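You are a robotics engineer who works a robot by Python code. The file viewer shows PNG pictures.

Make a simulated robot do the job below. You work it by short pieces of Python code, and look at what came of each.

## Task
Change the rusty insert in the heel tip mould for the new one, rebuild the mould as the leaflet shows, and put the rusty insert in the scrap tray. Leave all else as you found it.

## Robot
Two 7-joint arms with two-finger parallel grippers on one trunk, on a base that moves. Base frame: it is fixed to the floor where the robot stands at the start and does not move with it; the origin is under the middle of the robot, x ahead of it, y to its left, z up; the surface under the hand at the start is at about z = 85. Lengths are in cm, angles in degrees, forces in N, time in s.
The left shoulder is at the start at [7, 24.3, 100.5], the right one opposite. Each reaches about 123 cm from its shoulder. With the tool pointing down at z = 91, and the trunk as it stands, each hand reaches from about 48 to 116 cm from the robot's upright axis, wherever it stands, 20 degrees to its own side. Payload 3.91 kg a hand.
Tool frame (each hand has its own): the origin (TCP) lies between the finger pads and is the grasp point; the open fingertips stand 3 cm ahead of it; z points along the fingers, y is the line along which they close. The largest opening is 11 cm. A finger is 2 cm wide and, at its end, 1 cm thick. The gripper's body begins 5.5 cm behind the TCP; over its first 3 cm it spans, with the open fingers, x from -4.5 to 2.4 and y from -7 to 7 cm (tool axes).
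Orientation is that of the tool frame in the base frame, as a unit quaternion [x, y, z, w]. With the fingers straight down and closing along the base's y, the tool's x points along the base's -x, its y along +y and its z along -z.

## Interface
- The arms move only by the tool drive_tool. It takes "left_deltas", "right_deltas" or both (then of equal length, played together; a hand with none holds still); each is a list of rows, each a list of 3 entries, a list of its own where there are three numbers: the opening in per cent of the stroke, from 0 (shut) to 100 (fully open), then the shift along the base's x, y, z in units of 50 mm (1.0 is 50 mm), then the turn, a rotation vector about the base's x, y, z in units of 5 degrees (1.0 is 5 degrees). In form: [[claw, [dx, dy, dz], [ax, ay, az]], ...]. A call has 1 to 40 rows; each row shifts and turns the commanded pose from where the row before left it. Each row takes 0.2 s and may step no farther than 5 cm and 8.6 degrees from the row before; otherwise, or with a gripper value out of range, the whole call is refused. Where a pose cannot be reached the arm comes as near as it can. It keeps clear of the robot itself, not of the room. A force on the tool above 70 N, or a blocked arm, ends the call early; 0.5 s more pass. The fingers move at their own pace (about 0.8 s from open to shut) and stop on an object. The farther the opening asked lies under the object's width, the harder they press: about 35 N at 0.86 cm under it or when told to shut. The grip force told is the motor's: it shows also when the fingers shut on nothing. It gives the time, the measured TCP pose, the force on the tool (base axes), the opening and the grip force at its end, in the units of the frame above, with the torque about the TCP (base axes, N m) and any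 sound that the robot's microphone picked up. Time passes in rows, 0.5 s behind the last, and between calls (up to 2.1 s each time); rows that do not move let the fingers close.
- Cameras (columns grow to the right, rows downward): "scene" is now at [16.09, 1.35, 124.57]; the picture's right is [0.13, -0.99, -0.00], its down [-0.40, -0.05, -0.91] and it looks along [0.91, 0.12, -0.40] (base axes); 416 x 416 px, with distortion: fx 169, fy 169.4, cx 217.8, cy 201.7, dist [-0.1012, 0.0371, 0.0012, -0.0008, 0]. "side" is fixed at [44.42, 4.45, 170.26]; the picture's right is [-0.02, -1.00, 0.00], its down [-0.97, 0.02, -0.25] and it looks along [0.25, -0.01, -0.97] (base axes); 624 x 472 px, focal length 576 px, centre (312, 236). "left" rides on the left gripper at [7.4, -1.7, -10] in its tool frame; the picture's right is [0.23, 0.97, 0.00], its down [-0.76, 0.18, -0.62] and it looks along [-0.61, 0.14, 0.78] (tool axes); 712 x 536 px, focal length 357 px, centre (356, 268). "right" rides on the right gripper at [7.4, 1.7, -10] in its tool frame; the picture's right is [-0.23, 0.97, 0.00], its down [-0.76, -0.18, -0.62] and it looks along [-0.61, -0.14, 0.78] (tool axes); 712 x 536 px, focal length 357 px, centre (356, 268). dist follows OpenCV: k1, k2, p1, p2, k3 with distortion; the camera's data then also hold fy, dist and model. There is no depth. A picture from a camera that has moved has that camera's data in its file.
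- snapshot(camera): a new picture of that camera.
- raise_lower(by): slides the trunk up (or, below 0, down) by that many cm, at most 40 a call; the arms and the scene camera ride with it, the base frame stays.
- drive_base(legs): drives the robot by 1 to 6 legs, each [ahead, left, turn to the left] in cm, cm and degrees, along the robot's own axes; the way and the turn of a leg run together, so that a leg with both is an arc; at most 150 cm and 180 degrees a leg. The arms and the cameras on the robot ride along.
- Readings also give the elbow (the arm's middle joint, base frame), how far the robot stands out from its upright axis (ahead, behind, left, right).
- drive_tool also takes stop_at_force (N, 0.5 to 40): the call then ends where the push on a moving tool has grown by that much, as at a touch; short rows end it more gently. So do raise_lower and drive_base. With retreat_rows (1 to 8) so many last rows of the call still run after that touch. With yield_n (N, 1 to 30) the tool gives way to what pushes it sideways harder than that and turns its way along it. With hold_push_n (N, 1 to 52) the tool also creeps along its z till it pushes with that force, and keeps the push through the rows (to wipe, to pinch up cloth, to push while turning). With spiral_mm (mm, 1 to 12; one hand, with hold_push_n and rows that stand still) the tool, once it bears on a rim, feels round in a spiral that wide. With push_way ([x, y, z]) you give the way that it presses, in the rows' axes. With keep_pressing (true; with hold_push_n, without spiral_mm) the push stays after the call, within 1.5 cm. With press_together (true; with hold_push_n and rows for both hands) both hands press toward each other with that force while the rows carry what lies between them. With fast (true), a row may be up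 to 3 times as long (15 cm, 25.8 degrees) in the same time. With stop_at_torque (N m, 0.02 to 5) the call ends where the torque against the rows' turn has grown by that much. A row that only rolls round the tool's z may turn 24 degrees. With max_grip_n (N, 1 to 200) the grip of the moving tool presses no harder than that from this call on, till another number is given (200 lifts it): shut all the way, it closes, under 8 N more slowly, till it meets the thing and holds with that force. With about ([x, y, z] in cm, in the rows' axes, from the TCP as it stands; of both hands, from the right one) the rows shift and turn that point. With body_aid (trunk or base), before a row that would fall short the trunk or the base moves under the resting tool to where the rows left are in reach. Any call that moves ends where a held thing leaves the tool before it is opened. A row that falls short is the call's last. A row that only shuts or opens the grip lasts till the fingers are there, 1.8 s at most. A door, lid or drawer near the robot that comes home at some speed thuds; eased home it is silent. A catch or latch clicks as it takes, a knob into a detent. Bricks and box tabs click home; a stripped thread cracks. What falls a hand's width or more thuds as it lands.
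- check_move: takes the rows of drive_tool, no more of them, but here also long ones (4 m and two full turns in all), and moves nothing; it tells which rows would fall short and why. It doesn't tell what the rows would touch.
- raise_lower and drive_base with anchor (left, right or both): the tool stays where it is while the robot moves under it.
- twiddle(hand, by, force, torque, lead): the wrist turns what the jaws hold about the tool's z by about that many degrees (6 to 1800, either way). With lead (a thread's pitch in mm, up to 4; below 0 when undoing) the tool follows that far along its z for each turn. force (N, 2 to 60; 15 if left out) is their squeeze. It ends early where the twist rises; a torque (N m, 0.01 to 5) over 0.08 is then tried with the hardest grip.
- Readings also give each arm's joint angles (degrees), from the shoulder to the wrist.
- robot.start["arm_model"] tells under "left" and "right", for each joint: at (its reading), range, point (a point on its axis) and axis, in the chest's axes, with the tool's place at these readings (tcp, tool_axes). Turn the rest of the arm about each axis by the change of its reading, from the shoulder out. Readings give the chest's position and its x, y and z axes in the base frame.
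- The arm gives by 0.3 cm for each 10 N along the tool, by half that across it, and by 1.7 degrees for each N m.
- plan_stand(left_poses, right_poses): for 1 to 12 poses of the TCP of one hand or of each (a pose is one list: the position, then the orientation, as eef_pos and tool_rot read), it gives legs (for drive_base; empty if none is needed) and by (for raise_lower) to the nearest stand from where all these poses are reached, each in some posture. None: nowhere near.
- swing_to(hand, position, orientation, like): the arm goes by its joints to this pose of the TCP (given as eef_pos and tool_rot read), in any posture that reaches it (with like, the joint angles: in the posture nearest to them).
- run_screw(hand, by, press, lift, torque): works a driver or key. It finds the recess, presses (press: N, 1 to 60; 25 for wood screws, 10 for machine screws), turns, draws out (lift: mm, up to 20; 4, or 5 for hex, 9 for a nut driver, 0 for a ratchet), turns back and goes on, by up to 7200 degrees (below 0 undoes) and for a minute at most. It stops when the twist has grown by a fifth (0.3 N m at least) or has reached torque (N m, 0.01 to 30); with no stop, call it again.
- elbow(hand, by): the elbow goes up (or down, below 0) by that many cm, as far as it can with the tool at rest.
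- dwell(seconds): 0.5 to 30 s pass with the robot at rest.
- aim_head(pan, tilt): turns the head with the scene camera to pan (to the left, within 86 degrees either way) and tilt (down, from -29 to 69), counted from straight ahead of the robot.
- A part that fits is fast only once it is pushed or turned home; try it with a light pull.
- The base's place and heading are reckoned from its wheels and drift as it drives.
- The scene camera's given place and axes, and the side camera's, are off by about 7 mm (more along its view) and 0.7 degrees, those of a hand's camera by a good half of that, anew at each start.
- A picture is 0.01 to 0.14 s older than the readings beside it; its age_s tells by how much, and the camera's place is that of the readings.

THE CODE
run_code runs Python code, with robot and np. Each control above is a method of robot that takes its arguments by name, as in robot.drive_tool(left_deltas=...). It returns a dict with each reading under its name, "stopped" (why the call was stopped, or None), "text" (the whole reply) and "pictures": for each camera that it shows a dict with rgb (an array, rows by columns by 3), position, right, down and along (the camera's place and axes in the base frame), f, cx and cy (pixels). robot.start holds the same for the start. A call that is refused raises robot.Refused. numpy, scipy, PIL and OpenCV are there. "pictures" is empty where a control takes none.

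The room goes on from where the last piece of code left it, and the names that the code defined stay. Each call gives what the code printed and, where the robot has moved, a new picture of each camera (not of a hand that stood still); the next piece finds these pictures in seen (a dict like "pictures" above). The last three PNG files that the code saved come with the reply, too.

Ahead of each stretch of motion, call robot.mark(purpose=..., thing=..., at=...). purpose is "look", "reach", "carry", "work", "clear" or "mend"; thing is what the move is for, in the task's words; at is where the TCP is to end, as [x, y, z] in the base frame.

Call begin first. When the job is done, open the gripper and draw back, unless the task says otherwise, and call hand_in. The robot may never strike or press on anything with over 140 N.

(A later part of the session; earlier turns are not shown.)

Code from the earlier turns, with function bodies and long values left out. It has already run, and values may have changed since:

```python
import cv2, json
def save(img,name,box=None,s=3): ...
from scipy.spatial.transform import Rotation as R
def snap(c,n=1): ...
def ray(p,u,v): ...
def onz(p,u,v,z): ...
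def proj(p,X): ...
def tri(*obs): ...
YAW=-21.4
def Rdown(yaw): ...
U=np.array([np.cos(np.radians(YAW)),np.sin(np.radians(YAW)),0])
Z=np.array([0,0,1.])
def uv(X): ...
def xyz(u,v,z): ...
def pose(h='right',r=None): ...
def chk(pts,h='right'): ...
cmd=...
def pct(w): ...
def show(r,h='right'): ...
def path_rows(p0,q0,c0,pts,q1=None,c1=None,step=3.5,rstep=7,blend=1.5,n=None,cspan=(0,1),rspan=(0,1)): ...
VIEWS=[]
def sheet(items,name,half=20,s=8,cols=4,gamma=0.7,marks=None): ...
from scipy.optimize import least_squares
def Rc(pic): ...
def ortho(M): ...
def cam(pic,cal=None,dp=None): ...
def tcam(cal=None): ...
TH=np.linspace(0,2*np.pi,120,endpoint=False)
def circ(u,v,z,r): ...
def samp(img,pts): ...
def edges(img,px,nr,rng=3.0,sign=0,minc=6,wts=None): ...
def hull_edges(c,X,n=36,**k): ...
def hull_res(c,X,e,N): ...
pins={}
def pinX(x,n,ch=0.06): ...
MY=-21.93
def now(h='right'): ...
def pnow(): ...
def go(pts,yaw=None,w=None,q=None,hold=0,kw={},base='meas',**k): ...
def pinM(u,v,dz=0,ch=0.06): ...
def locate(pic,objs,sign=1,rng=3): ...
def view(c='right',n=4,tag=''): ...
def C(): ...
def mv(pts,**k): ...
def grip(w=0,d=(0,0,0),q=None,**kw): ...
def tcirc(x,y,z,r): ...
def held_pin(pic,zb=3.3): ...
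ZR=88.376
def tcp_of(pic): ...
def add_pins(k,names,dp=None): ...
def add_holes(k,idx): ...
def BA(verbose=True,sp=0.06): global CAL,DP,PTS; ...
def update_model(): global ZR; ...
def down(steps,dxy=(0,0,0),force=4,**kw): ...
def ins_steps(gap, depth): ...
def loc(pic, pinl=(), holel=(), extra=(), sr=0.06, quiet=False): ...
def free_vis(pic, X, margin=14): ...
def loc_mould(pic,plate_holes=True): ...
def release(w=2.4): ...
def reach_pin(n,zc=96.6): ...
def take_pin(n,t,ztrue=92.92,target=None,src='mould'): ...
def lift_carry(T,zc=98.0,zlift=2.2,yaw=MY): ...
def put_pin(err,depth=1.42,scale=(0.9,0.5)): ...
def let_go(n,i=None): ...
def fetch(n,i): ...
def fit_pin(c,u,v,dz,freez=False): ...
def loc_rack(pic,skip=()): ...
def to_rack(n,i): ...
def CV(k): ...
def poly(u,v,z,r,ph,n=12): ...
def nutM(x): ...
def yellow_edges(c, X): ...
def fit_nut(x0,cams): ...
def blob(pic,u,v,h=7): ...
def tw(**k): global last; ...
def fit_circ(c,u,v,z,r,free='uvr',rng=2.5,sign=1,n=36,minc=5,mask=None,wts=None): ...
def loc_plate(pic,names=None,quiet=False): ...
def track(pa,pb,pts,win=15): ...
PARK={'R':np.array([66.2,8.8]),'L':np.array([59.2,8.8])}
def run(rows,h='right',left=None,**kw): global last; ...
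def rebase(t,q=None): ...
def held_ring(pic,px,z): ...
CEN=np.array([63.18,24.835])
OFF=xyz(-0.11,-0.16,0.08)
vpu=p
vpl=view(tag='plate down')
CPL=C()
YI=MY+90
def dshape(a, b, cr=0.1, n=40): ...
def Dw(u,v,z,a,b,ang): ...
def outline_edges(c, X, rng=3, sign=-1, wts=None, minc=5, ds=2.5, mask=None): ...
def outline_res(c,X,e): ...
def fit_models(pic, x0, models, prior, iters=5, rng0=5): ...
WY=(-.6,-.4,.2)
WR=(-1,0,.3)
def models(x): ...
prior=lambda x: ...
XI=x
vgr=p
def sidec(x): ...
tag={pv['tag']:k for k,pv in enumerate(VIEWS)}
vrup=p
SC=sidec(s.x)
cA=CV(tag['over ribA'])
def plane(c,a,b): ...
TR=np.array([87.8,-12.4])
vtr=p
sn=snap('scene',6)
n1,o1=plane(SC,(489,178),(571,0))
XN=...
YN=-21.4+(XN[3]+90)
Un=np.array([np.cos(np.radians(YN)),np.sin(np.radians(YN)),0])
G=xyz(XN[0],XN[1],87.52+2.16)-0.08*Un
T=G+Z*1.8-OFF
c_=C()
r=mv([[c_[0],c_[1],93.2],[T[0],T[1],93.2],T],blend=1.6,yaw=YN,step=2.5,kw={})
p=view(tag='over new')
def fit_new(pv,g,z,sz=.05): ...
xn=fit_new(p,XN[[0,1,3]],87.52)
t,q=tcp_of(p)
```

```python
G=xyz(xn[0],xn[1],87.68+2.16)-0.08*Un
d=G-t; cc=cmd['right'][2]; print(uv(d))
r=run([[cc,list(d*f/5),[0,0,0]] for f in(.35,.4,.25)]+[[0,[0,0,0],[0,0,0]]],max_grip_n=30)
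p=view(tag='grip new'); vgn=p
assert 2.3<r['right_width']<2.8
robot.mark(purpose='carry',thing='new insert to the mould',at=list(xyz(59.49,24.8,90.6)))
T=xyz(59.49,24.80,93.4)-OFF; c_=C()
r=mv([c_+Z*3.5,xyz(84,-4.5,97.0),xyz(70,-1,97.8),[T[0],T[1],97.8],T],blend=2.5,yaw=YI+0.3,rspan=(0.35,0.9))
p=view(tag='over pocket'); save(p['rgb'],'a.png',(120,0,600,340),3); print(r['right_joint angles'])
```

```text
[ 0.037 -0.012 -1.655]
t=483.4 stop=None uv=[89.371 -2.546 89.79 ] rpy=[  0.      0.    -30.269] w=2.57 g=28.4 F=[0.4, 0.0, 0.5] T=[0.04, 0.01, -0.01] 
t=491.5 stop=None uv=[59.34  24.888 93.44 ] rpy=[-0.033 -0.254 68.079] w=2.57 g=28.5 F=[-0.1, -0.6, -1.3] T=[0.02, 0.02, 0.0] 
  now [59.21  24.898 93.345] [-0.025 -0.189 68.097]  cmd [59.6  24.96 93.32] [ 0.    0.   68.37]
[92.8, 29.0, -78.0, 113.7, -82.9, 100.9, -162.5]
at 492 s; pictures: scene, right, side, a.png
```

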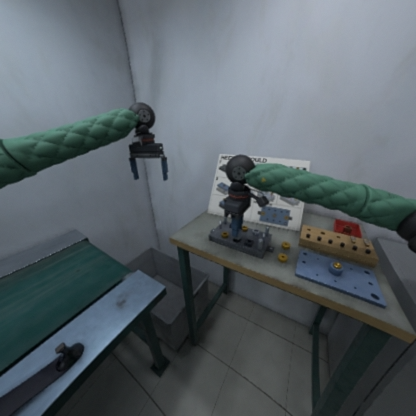

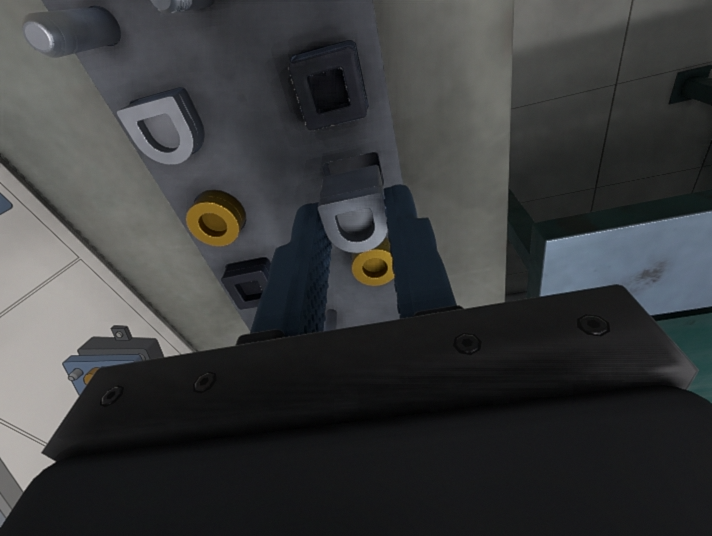

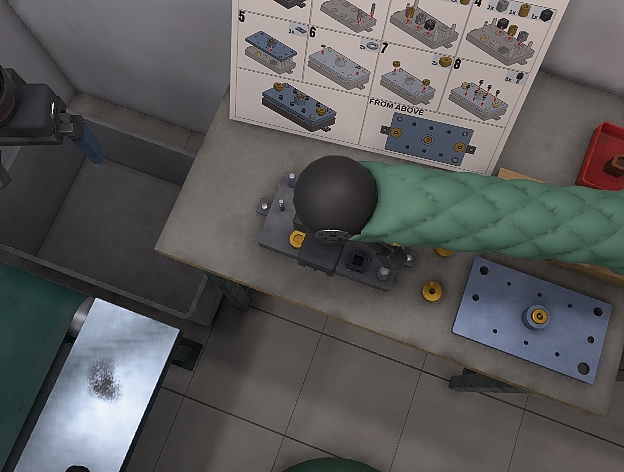

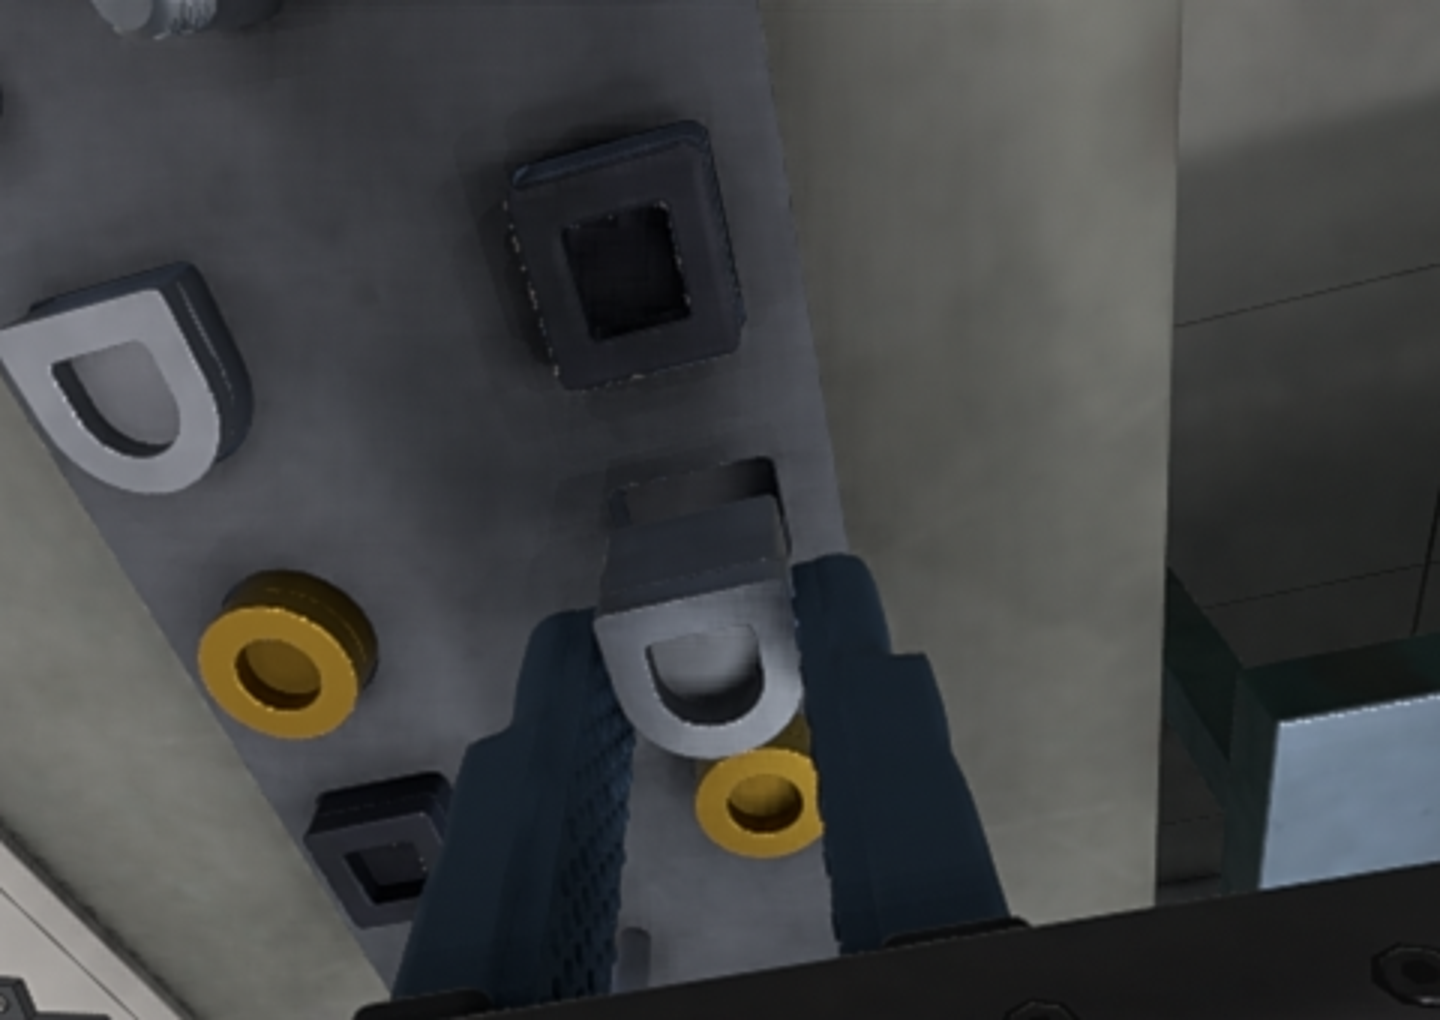

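```python
def base_fit(pv,ztool,wts=None):
    t0,q0=tcp_of(pv)
    def models(x):
        return [(Dw(*(pins['FR']+XI[10:12]),XI[6],XI[7],XI[8],XI[12]),dict(sign=-1)),(circ(*(pins['FM']+XI[16:18]),XI[6],XI[9]),dict(wts=WY)),
            (circ(*(pins['NL']+XI[18:20]),XI[6],XI[9]),dict(wts=WY,mask=lambda px,N:(N[:,1]>0.15)&(N[:,0]<0.5))),
            (Dw(x[6],x[7],x[8],1.3,1.28,x[9]),dict(sign=-1,minc=6) if wts is None else dict(wts=wts))]
    g=uv(t0)
    x,rms,E=fit_models(pv,np.r_[np.zeros(6),g[0],g[1]+.06,g[2]-ztool,-.5],models,lambda x:np.r_[x[:3]/.1,x[3:6]/.02,(t0[2]+x[2]-x[8]-ztool)/.03],rng0=5)
    pv['dp']=x[:6]; t=t0+x[:3]; print('tcp',uv(t),'true-cmd',uv(t-pv['cmd'][0]),'held',x[6:],'rms',round(rms,2),[len(e) for e in E])
    c=cam(pv,None,x[:6]); return x,t,[proj(c,X) for X,k in models(x)]
x1,t1,m1=base_fit(vgr,2.16,WR); x1,t1,m1=base_fit(vrup,2.16,WR)
x,t,m=base_fit(p,2.14)
sheet([(vrup,356,215,'rusty'),(p,356,215,'new')],'a.png',half=62,s=5,marks=[np.concatenate(m1),np.concatenate(m)])
```

```text
tcp [59.527 24.769 90.564] true-cmd [-0.034 -0.203 -0.   ] held [59.531 24.927 88.406 -0.263] rms 0.39 [104, 68, 21, 69]
tcp [59.509 24.748 93.755] true-cmd [-0.052 -0.223 -0.009] held [59.508 24.884 91.624 -0.323] rms 0.25 [88, 60, 18, 44]
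tcp [59.473 24.856 93.408] true-cmd [-0.127 -0.104  0.088] held [59.476 24.883 91.331 -0.837] rms 0.32 [91, 61, 18, 84]
at 492 s; pictures: a.png
```

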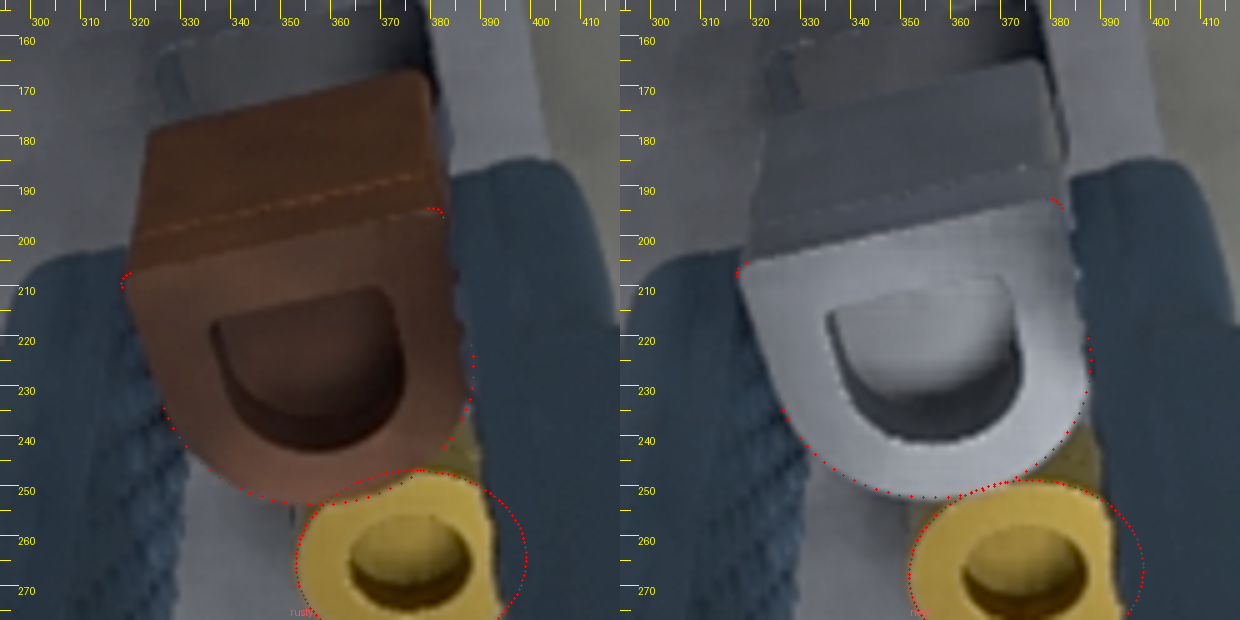

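```python
r=down([0.5,0.45,0.2,0.15,0.15,0.2,0.3,0.35,0.3,0.15,0.1,0.08,0.08,0.08],dxy=xyz(0.0,0.02,0),force=5)
p=view(tag='in pocket'); x,t,m=base_fit(p,2.1); save(p['rgb'],'a.png',(120,0,600,340),3)
```

```text
t=495.0 stop=stopped in row 14 (right hand): the force on the tool changed by as much as was asked; the commanded pose now lies on the row's line, as far along as the tool got uv=[59.422 24.898 90.47 ] rpy=[-0.033 -0.254 68.079] w=2.57 g=28.5 F=[-1.2, -1.1, -2.0] T=[0.03, 0.01, -0.02] 
  now [59.466 24.695 90.49 ] [-0.05  -0.218 68.026]  cmd [59.6   24.98  90.398] [ 0.    0.   68.37]
tcp [59.519 24.805 90.524] true-cmd [-0.081 -0.175  0.126] held [59.522 24.83  88.447 -0.831] rms 0.38 [105, 68, 21, 84]
at 495 s; pictures: scene, right, side, a.png
```

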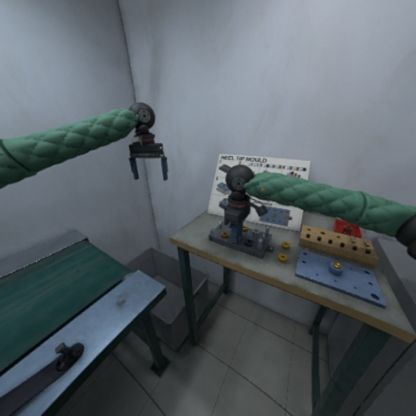

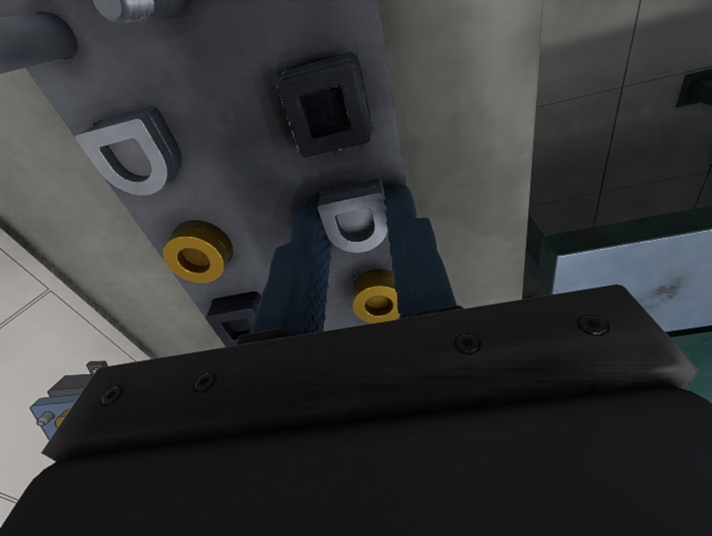

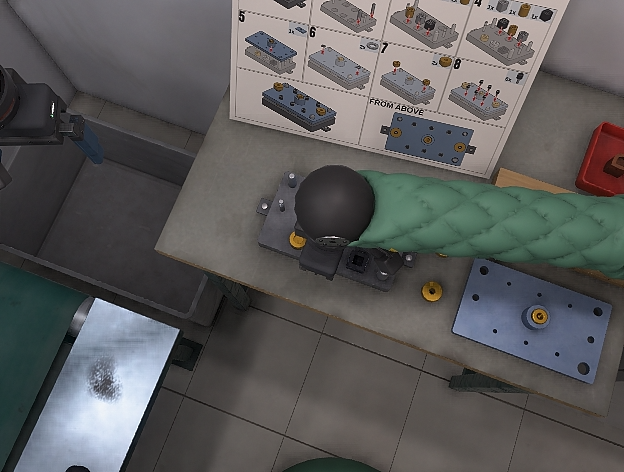

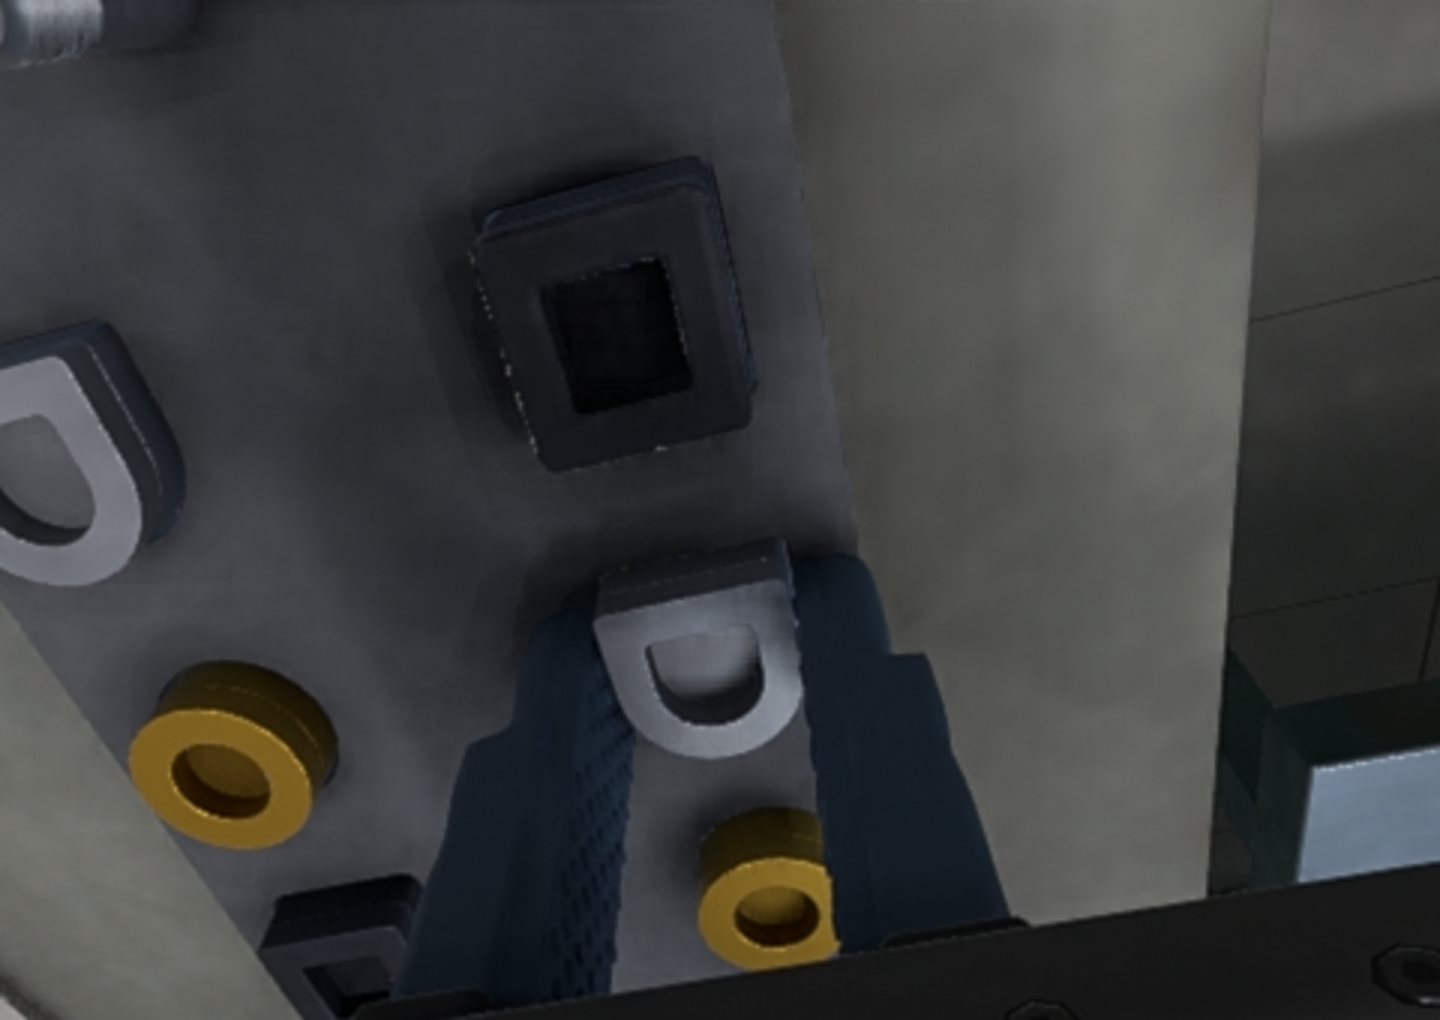

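```python
robot.mark(purpose='clear',thing='new insert in the mould',at=list(C()+Z*5))
release(3.9)
p=view(tag='rel new'); x,t,m=base_fit(p,2.08)
robot.mark(purpose='reach',thing='top plate by its boss',at=list(CPL))
T=CPL+Z*2.0; c_=C()
r=mv([[c_[0],c_[1],96.3],[T[0],T[1],96.3],T],blend=2.0,yaw=MY+0.25,w=4.8,cspan=(0.3,1),rspan=(0.15,0.85))
p=view(tag='over boss2'); save(p['rgb'],'a.png',None,1.5)
S3=snap('side',8); save(S3['rgb'],'b.png',(245,150,435,300),6)
# plate model in its own frame (origin at the boss, top face z=0)
a_=np.radians(MY-YAW); Rm2=np.array([[np.cos(a_),-np.sin(a_)],[np.sin(a_),np.cos(a_)]])
PH={n:Rm2.T@(pins[n]-CEN) for n in pins}; print(PH)
```

```text
t=495.8 stop=None uv=[59.357 24.927 90.55 ] rpy=[ 0.031 -0.159 68.079] w=3.87 g=0.0 F=[0.4, -0.6, 0.4] T=[0.0, -0.01, -0.01] {'left_mean force': [-0.1, -0.12, 0.09], 'right_mean force': [-0.2, -0.04, -0.33]}
tcp [59.479 24.869 90.49 ] true-cmd [-0.121 -0.111  0.092] held [59.49  24.88  88.423 -0.466] rms 0.27 [105, 68, 21, 85]
t=502.0 stop=None uv=[60.44  -6.366 91.38 ] rpy=[  0.268  -0.182 -21.789] w=4.78 g=0.0 F=[-0.2, -0.4, -0.4] T=[0.0, 0.01, -0.02] 
  now [60.505 -6.32  91.442] [  0.236  -0.145 -21.749]  cmd [60.71  -6.14  91.375] [  0.     0.   -21.68]
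{'NR': array([-3.705, -4.597]), 'NM': array([-3.694,  0.009]), 'NL': array([-3.686,  4.605]), 'FR': array([ 3.686, -4.605]), 'FL': array([3.704, 4.597]), 'FM': array([ 3.695, -0.004])}
at 502 s; pictures: scene, right, side, a.png, b.png
```

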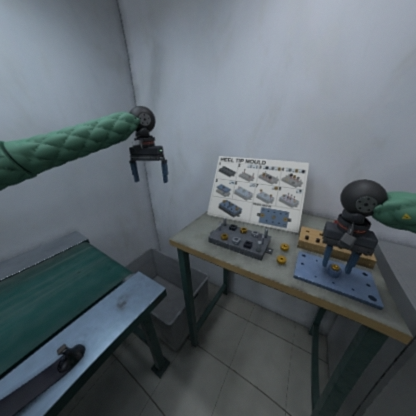

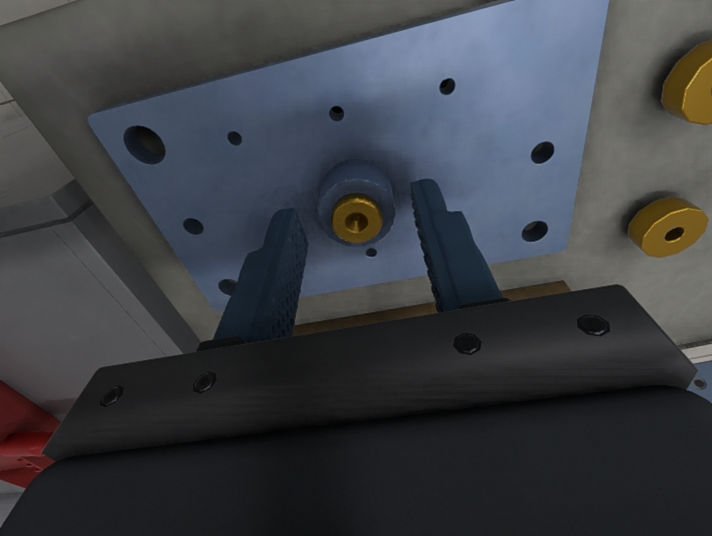

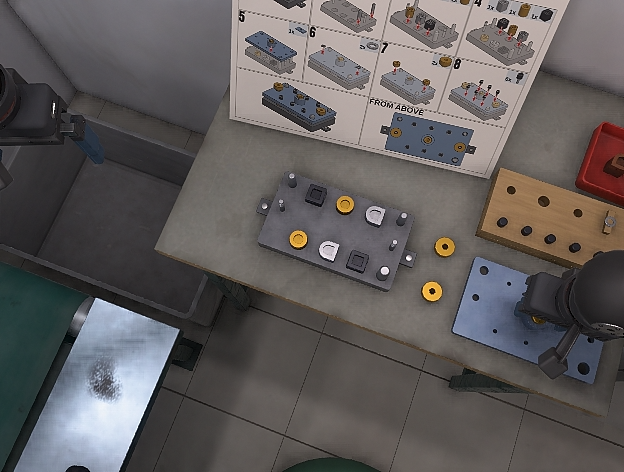

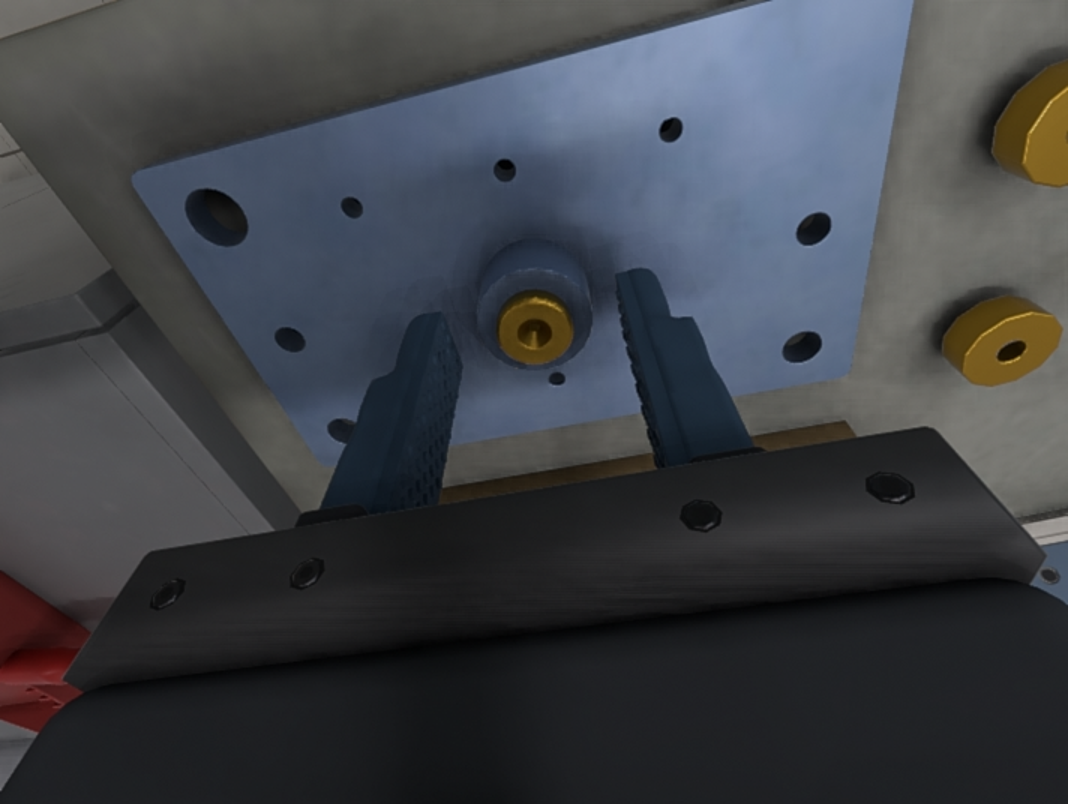

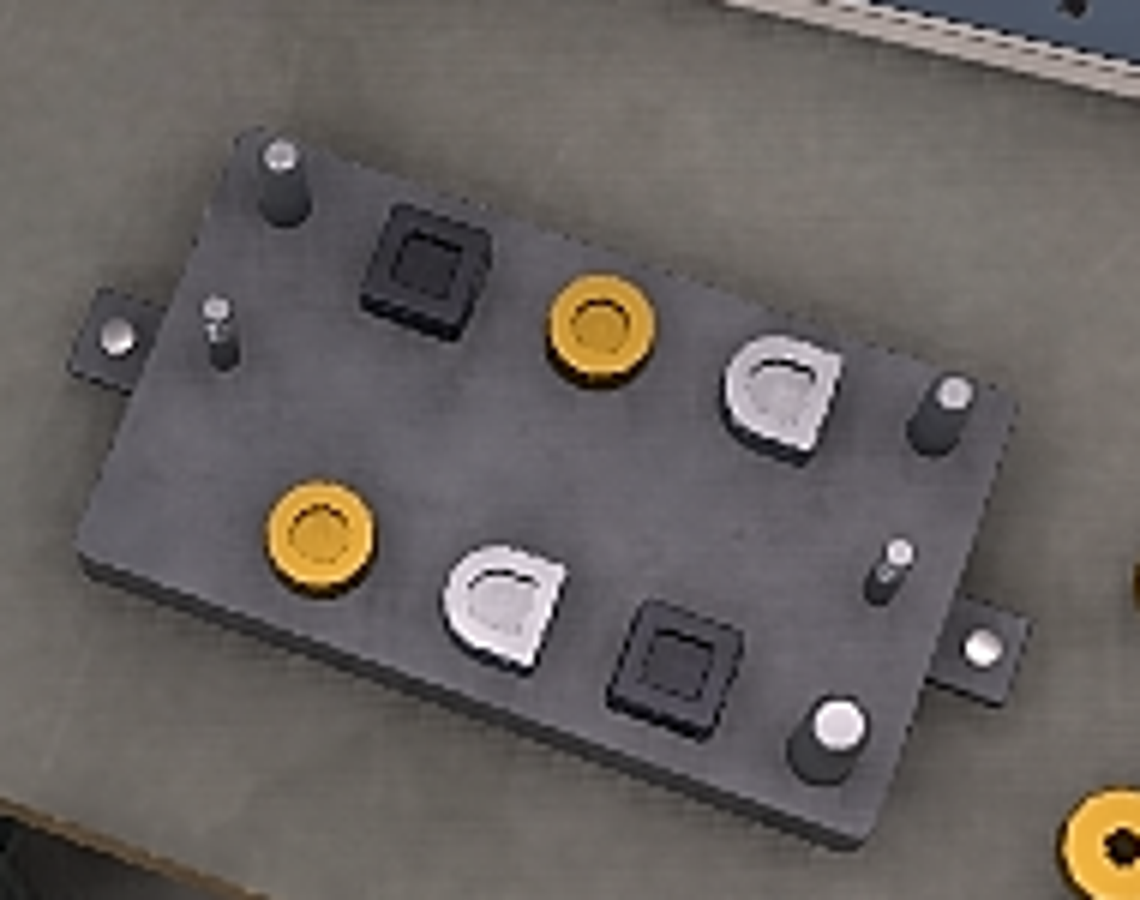

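```python
HP=[(-3.695,-4.6,.3),(-3.695,0,.3),(-3.695,4.6,.3),(3.695,0,.3),(3.695,4.6,.3),(0,-8.6,.5),(0,8.6,.5),(-4.35,-8.6,.93),(4.35,-8.6,.65),(4.35,8.6,.65)]
HP=[list(h) for h in HP]
def plateX(x,h):
    # x: shift in the tool frame (3), rotvec deg (3); plate axes: a = -tool x, b = tool y
    P_=np.stack([-(h[0]+h[2]*np.cos(TH)),h[1]+h[2]*np.sin(TH),0*TH],1)
    return R.from_rotvec(x[3:6],degrees=True).apply(P_)+x[:3]
def plate_fit(pv,z0,idx,refine=False):
    c=dict(tcam()); c['rgb']=pv['rgb']; x=np.array([0,0,z0,0,0,0.])
    for it in range(5):
        E=[hull_edges(c,plateX(x,HP[i]),sign=1,rng=5 if it<2 else 2) for i in idx]
        s=least_squares(lambda x:np.concatenate([hull_res(c,plateX(x,HP[i]),*e) for i,e in zip(idx,E)]+[x[3:5]/2]),x,loss='soft_l1',f_scale=.3); x=s.x
        if refine and it>=1:
            for i,e in zip(idx,E):
                if i>=5: HP[i]=list(least_squares(lambda h:hull_res(c,plateX(x,h),*e),HP[i],loss='soft_l1',f_scale=.3).x)
    print('  plate in tool',x,'rms',round(float(np.sqrt(np.mean(s.fun**2))),2)); return x
xp0=plate_fit(vpl,3.46,range(10),refine=True); print(np.array(HP[5:]))
plate_fit(vpu,3.46,range(10))
xp=plate_fit(p,5.4,[0,1,2,3,5,6,7,9])
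t,q=tcp_of(p)
d=q.apply(xp[:3])+Z*3.46; print('to boss',uv(d))
tag={pv['tag']:k for k,pv in enumerate(VIEWS)}
sheet([(vpu,120,200,'vpu'),(vpu,590,150,'vpu')],'a.png',half=125,s=3)
```

```text
plate in tool [-0.027 -0.001  3.465 -0.073  0.132  0.529] rms 0.19
[[ 0.003 -8.602  0.499]
 [-0.006  8.595  0.502]
 [-4.295 -8.597  0.863]
 [ 4.309 -8.601  0.653]
 [ 4.301  8.597  0.656]]
  plate in tool [-0.025 -0.002  3.465 -0.079  0.132  0.534] rms 0.23
  plate in tool [-0.086 -0.02   5.342  0.133  0.351  0.567] rms 0.17
to boss [ 0.099  0.001 -1.882]
at 502 s; pictures: a.png
```

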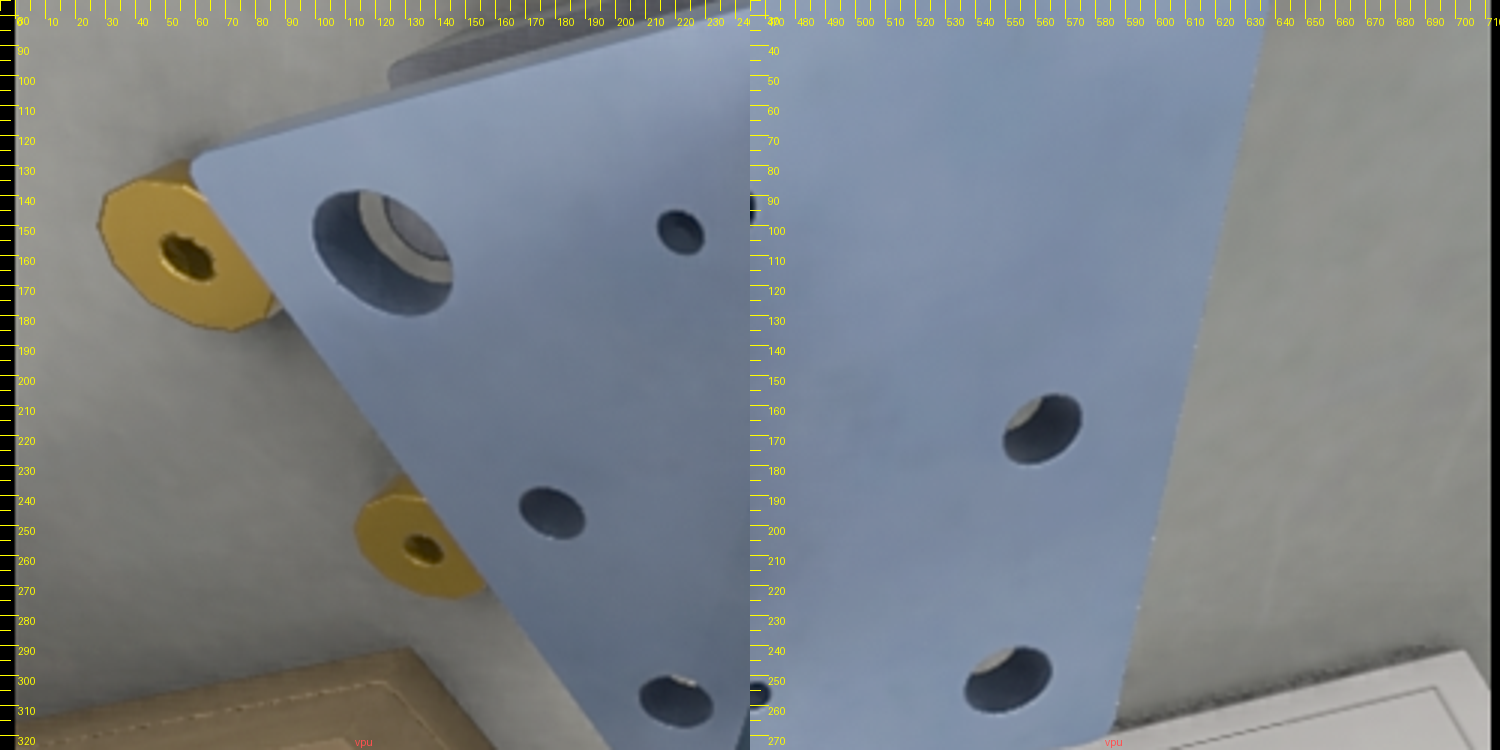

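```python
cc=cmd['right'][2]; d=d-U*0.03
r=run([[cc,list(d*f/5),[0,0,0]] for f in(.35,.4,.25)]+[[0,[0,0,0],[0,0,0]]],max_grip_n=200)
assert 3.0<r['right_width']<3.5
p=view(tag='grip boss2'); xp=plate_fit(p,3.46,range(10))
# parked nuts as landmarks
ZN=86.72
for nm,pxs in dict(L=[('over washR',190,135),('touch R',177,143),('over boss',52.5,168.5)],R=[('over washR',251,246.5),('touch R',245.5,261),('over boss',134,266)]).items():
    res=[]
    for tg,a,b in pxs:
        c=CV(tag[tg]); g=uv(onz(c,a,b,ZN)); x,rms,n=fit_circ(c,g[0],g[1],ZN,.425,free='uv'); res.append(x[:2]); print(nm,tg,x[:2],round(rms,2))
    PARK[nm]=np.mean(res,0)
robot.mark(purpose='carry',thing='top plate onto the mould',at=list(xyz(*CEN,93.1)))
yawP=MY+xp[5]   # hand yaw that sets the plate square
T=xyz(*CEN,96.3)-xyz(-0.14,-0.19,-0.02)+U*xp[0]; c_=C()
r=mv([[c_[0],c_[1],98.0],[T[0],T[1],98.0],T],blend=1.7,step=3.0,yaw=yawP+0.08)
p=view(tag='plate over studs'); xp=plate_fit(p,3.46,range(10)); save(p['rgb'],'a.png',None,2)
```

```text
t=503.9 stop=None uv=[60.537 -6.285 89.56 ] rpy=[  0.134  -0.091 -21.788] w=3.33 g=35.2 F=[-0.7, 0.0, -0.4] T=[-0.03, 0.02, 0.06] 
  plate in tool [ 0.011 -0.005  3.443  0.069  0.255  0.58 ] rms 0.21
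L over washR [59.179  8.63 ] 0.5
L touch R [59.241  8.596] 0.67
L over boss [59.218  8.58 ] 0.63
R over washR [66.241  8.762] 0.19
R touch R [66.319  8.752] 0.22
R over boss [66.281  8.757] 0.32
t=508.9 stop=None uv=[63.233 24.985 96.38 ] rpy=[  0.      0.    -21.788] w=3.33 g=35.0 F=[0.6, 0.8, -8.8] T=[-0.02, -0.05, 0.0] 
  now [63.062 24.769 96.499] [ -0.04    0.015 -21.78 ]  cmd [63.331 25.025 96.32 ] [  0.     0.   -21.27]
  plate in tool [ 0.01  -0.005  3.444  0.065  0.156  0.579] rms 0.26
at 509 s; pictures: scene, right, side, a.png
```

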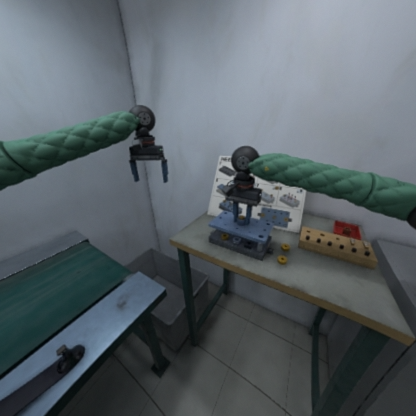

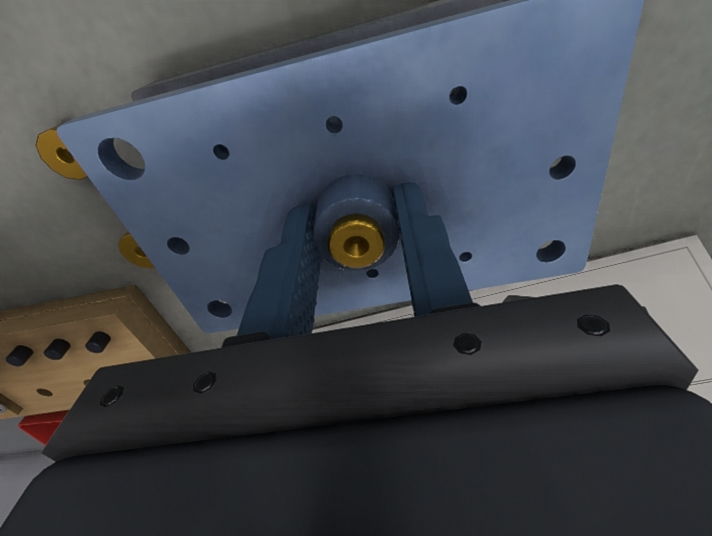

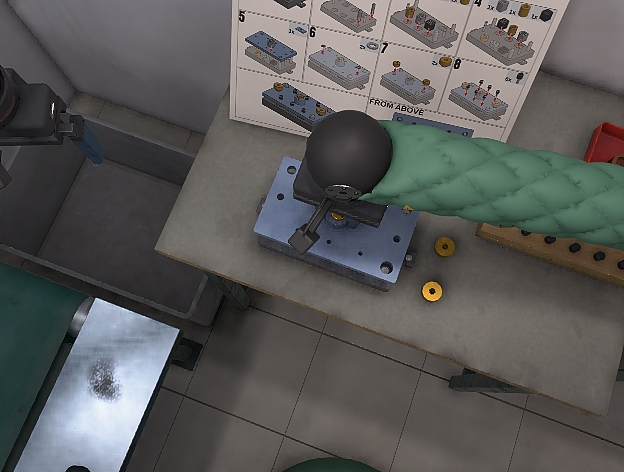

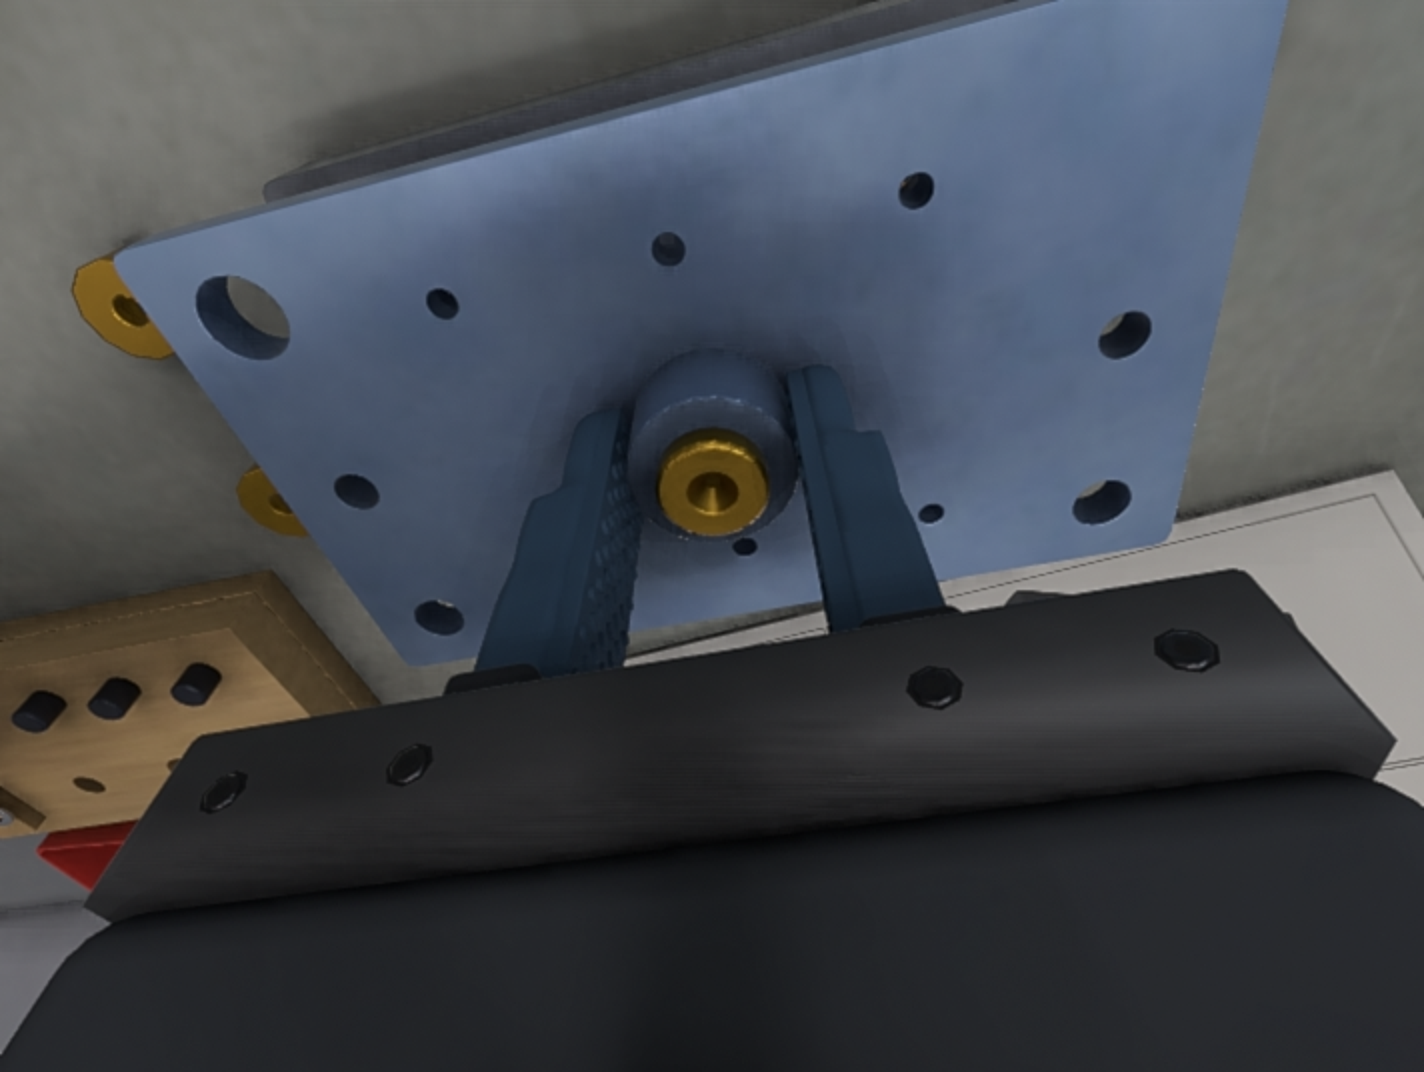

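```python
vo=VIEWS[tag['over boss']]
obs=[(xyz(63.08,16.225,91.1),(186.3,239.2)),(xyz(63.27,33.42,91.1),(557.2,160.2)),(xyz(58.75,16.28,90.76),(133.7,155.7)),(xyz(*CEN,92.45),(357.8,219.5))]
s=least_squares(lambda d:np.r_[np.ravel([proj(cam(vo,None,d),X)-px for X,px in obs])/.4,d[:3]/.1,d[3:]/.02],np.zeros(6),loss='soft_l1'); print(s.x,s.fun[:8]*.4)
co=cam(vo,None,s.x); print('ref tcp',uv(tcp_of(vo)[0]+s.x[:3]))
def rel_loc(ref,cref,pv,pts,win=17):
    X=np.array([onz(cref,*q_) for q_ in pts]); g=proj(cam(pv),X)
    ga=cv2.cvtColor(ref['rgb'],cv2.COLOR_RGB2GRAY); gb=cv2.cvtColor(pv['rgb'],cv2.COLOR_RGB2GRAY)
    gb=np.clip(gb*(ga[30:60,20:100].mean()/gb[30:60,20:100].mean()),0,255).astype(np.uint8)
    a=(np.array([q_[:2] for q_ in pts],np.float32)-.5).reshape(-1,1,2); b0=(g.astype(np.float32)-.5).reshape(-1,1,2)
    b,st_,e=cv2.calcOpticalFlowPyrLK(ga,gb,a,b0,winSize=(win,win),maxLevel=0,flags=cv2.OPTFLOW_USE_INITIAL_FLOW,criteria=(3,60,1e-3)); b=b[:,0]+.5
    s=least_squares(lambda d:np.r_[((proj(cam(pv,None,d),X)-b)/.3).ravel(),d[:3]/.1,d[3:]/.02],np.zeros(6),loss='soft_l1')
    t=tcp_of(pv)[0]+s.x[:3]; print('  tcp',uv(t),'true-cmd',uv(t-pv['cmd'][0]),'res',(s.fun[:-6]*.3).round(1)); return t,s.x
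pts=[(91.5,358.5,88.8),(50,366,88.8),(12,372,88.8),(131,298,84.8),(38.5,408,ZR),(23,152,ZN),(111,260,ZN),(704,257.5,85.9)]
tA,dA=rel_loc(vo,co,vpu,pts); tB,dB=rel_loc(vo,co,p,pts)
q=tcp_of(p)[1]; print('plate centre',uv(tB+q.apply(xp[:3])),'then',uv(tA+tcp_of(vpu)[1].apply(xp0[:3])),'goal',CEN)
print('plate rpy',(q*R.from_rotvec(xp[3:],degrees=True)*Rdown(0).inv()).as_euler('xyz',degrees=True),'then',(tcp_of(vpu)[1]*R.from_rotvec(xp0[3:],degrees=True)*Rdown(0).inv()).as_euler('xyz',degrees=True),'goal',MY)
```

```text
[ 0.073  0.021  0.065  0.    -0.002 -0.002] [-0.545  2.877  0.056 -0.025  1.337 -0.959 -0.132  0.096]
ref tcp [63.135 24.783 95.131]
  tcp [63.139 24.933 95.758] true-cmd [-0.188 -0.099  0.042] res [-0.1 -0.1 -0.1 -0.1 -0.1 -0.2  0.1  0.  -0.1 -0.5  0.1  0.   0.   0.2  0.1  1.2]
  tcp [63.201 24.839 96.437] true-cmd [-0.13  -0.186  0.117] res [-0.3  0.1 -0.1 -0.1  0.1 -0.4 -0.5 -0.3 -0.1 -0.3  0.1 -0.   0.7  0.8  0.1  1. ]
plate centre [63.19  24.831 92.993] then [63.165 24.919 92.293] goal [63.18  24.835]
plate rpy [ -0.106   0.17  -22.36 ] then [ -0.143   0.136 -22.294] goal -21.93
at 509 s; pictures: none, as the robot has not moved
```

```python
steps=[0.25,0.25]+[0.15]*6+[0.3]*5+[0.15,0.12]+[0.08]*6
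rows=[[0,[0,0,-s_/5],[0,0,0]] for s_ in steps]; rows[0][2][2]=0.3/5
r=run(rows,stop_at_force=8); pnow()
p=view(tag='plate seated'); xp=plate_fit(p,3.46,range(5)); save(p['rgb'],'a.png',(40,0,660,330),2.3)
tB,dB=rel_loc(vo,co,p,[pts[i] for i in(0,1,3,4,5,6)]); print('plate top',uv(tB+tcp_of(p)[1].apply(xp[:3])))
```

```text
t=513.5 stop=stopped in row 21 (right hand): the force on the tool changed by as much as was asked; the commanded pose now lies on the row's line, as far along as the tool got uv=[63.253 24.961 93.1  ] rpy=[  0.021  -0.113 -21.091] w=3.33 g=35.3 F=[0.0, -0.2, -7.4] T=[0.06, -0.05, -0.03] 
  now [63.126 24.864 93.149] [ -0.007  -0.071 -21.273]  cmd [63.331 25.025 93.045] [  0.     0.   -20.97]
  plate in tool [ 0.009 -0.006  3.439  0.111  0.103  0.589] rms 0.19
  tcp [63.206 24.809 93.034] true-cmd [-0.125 -0.216 -0.01 ] res [ 0.6 -0.8  0.4 -0.8 -0.5  0.6 -0.   0.2 -0.1 -0.1 -0.2  0.4]
plate top [63.201 24.803 89.595]
at 514 s; pictures: scene, right, side, a.png
```

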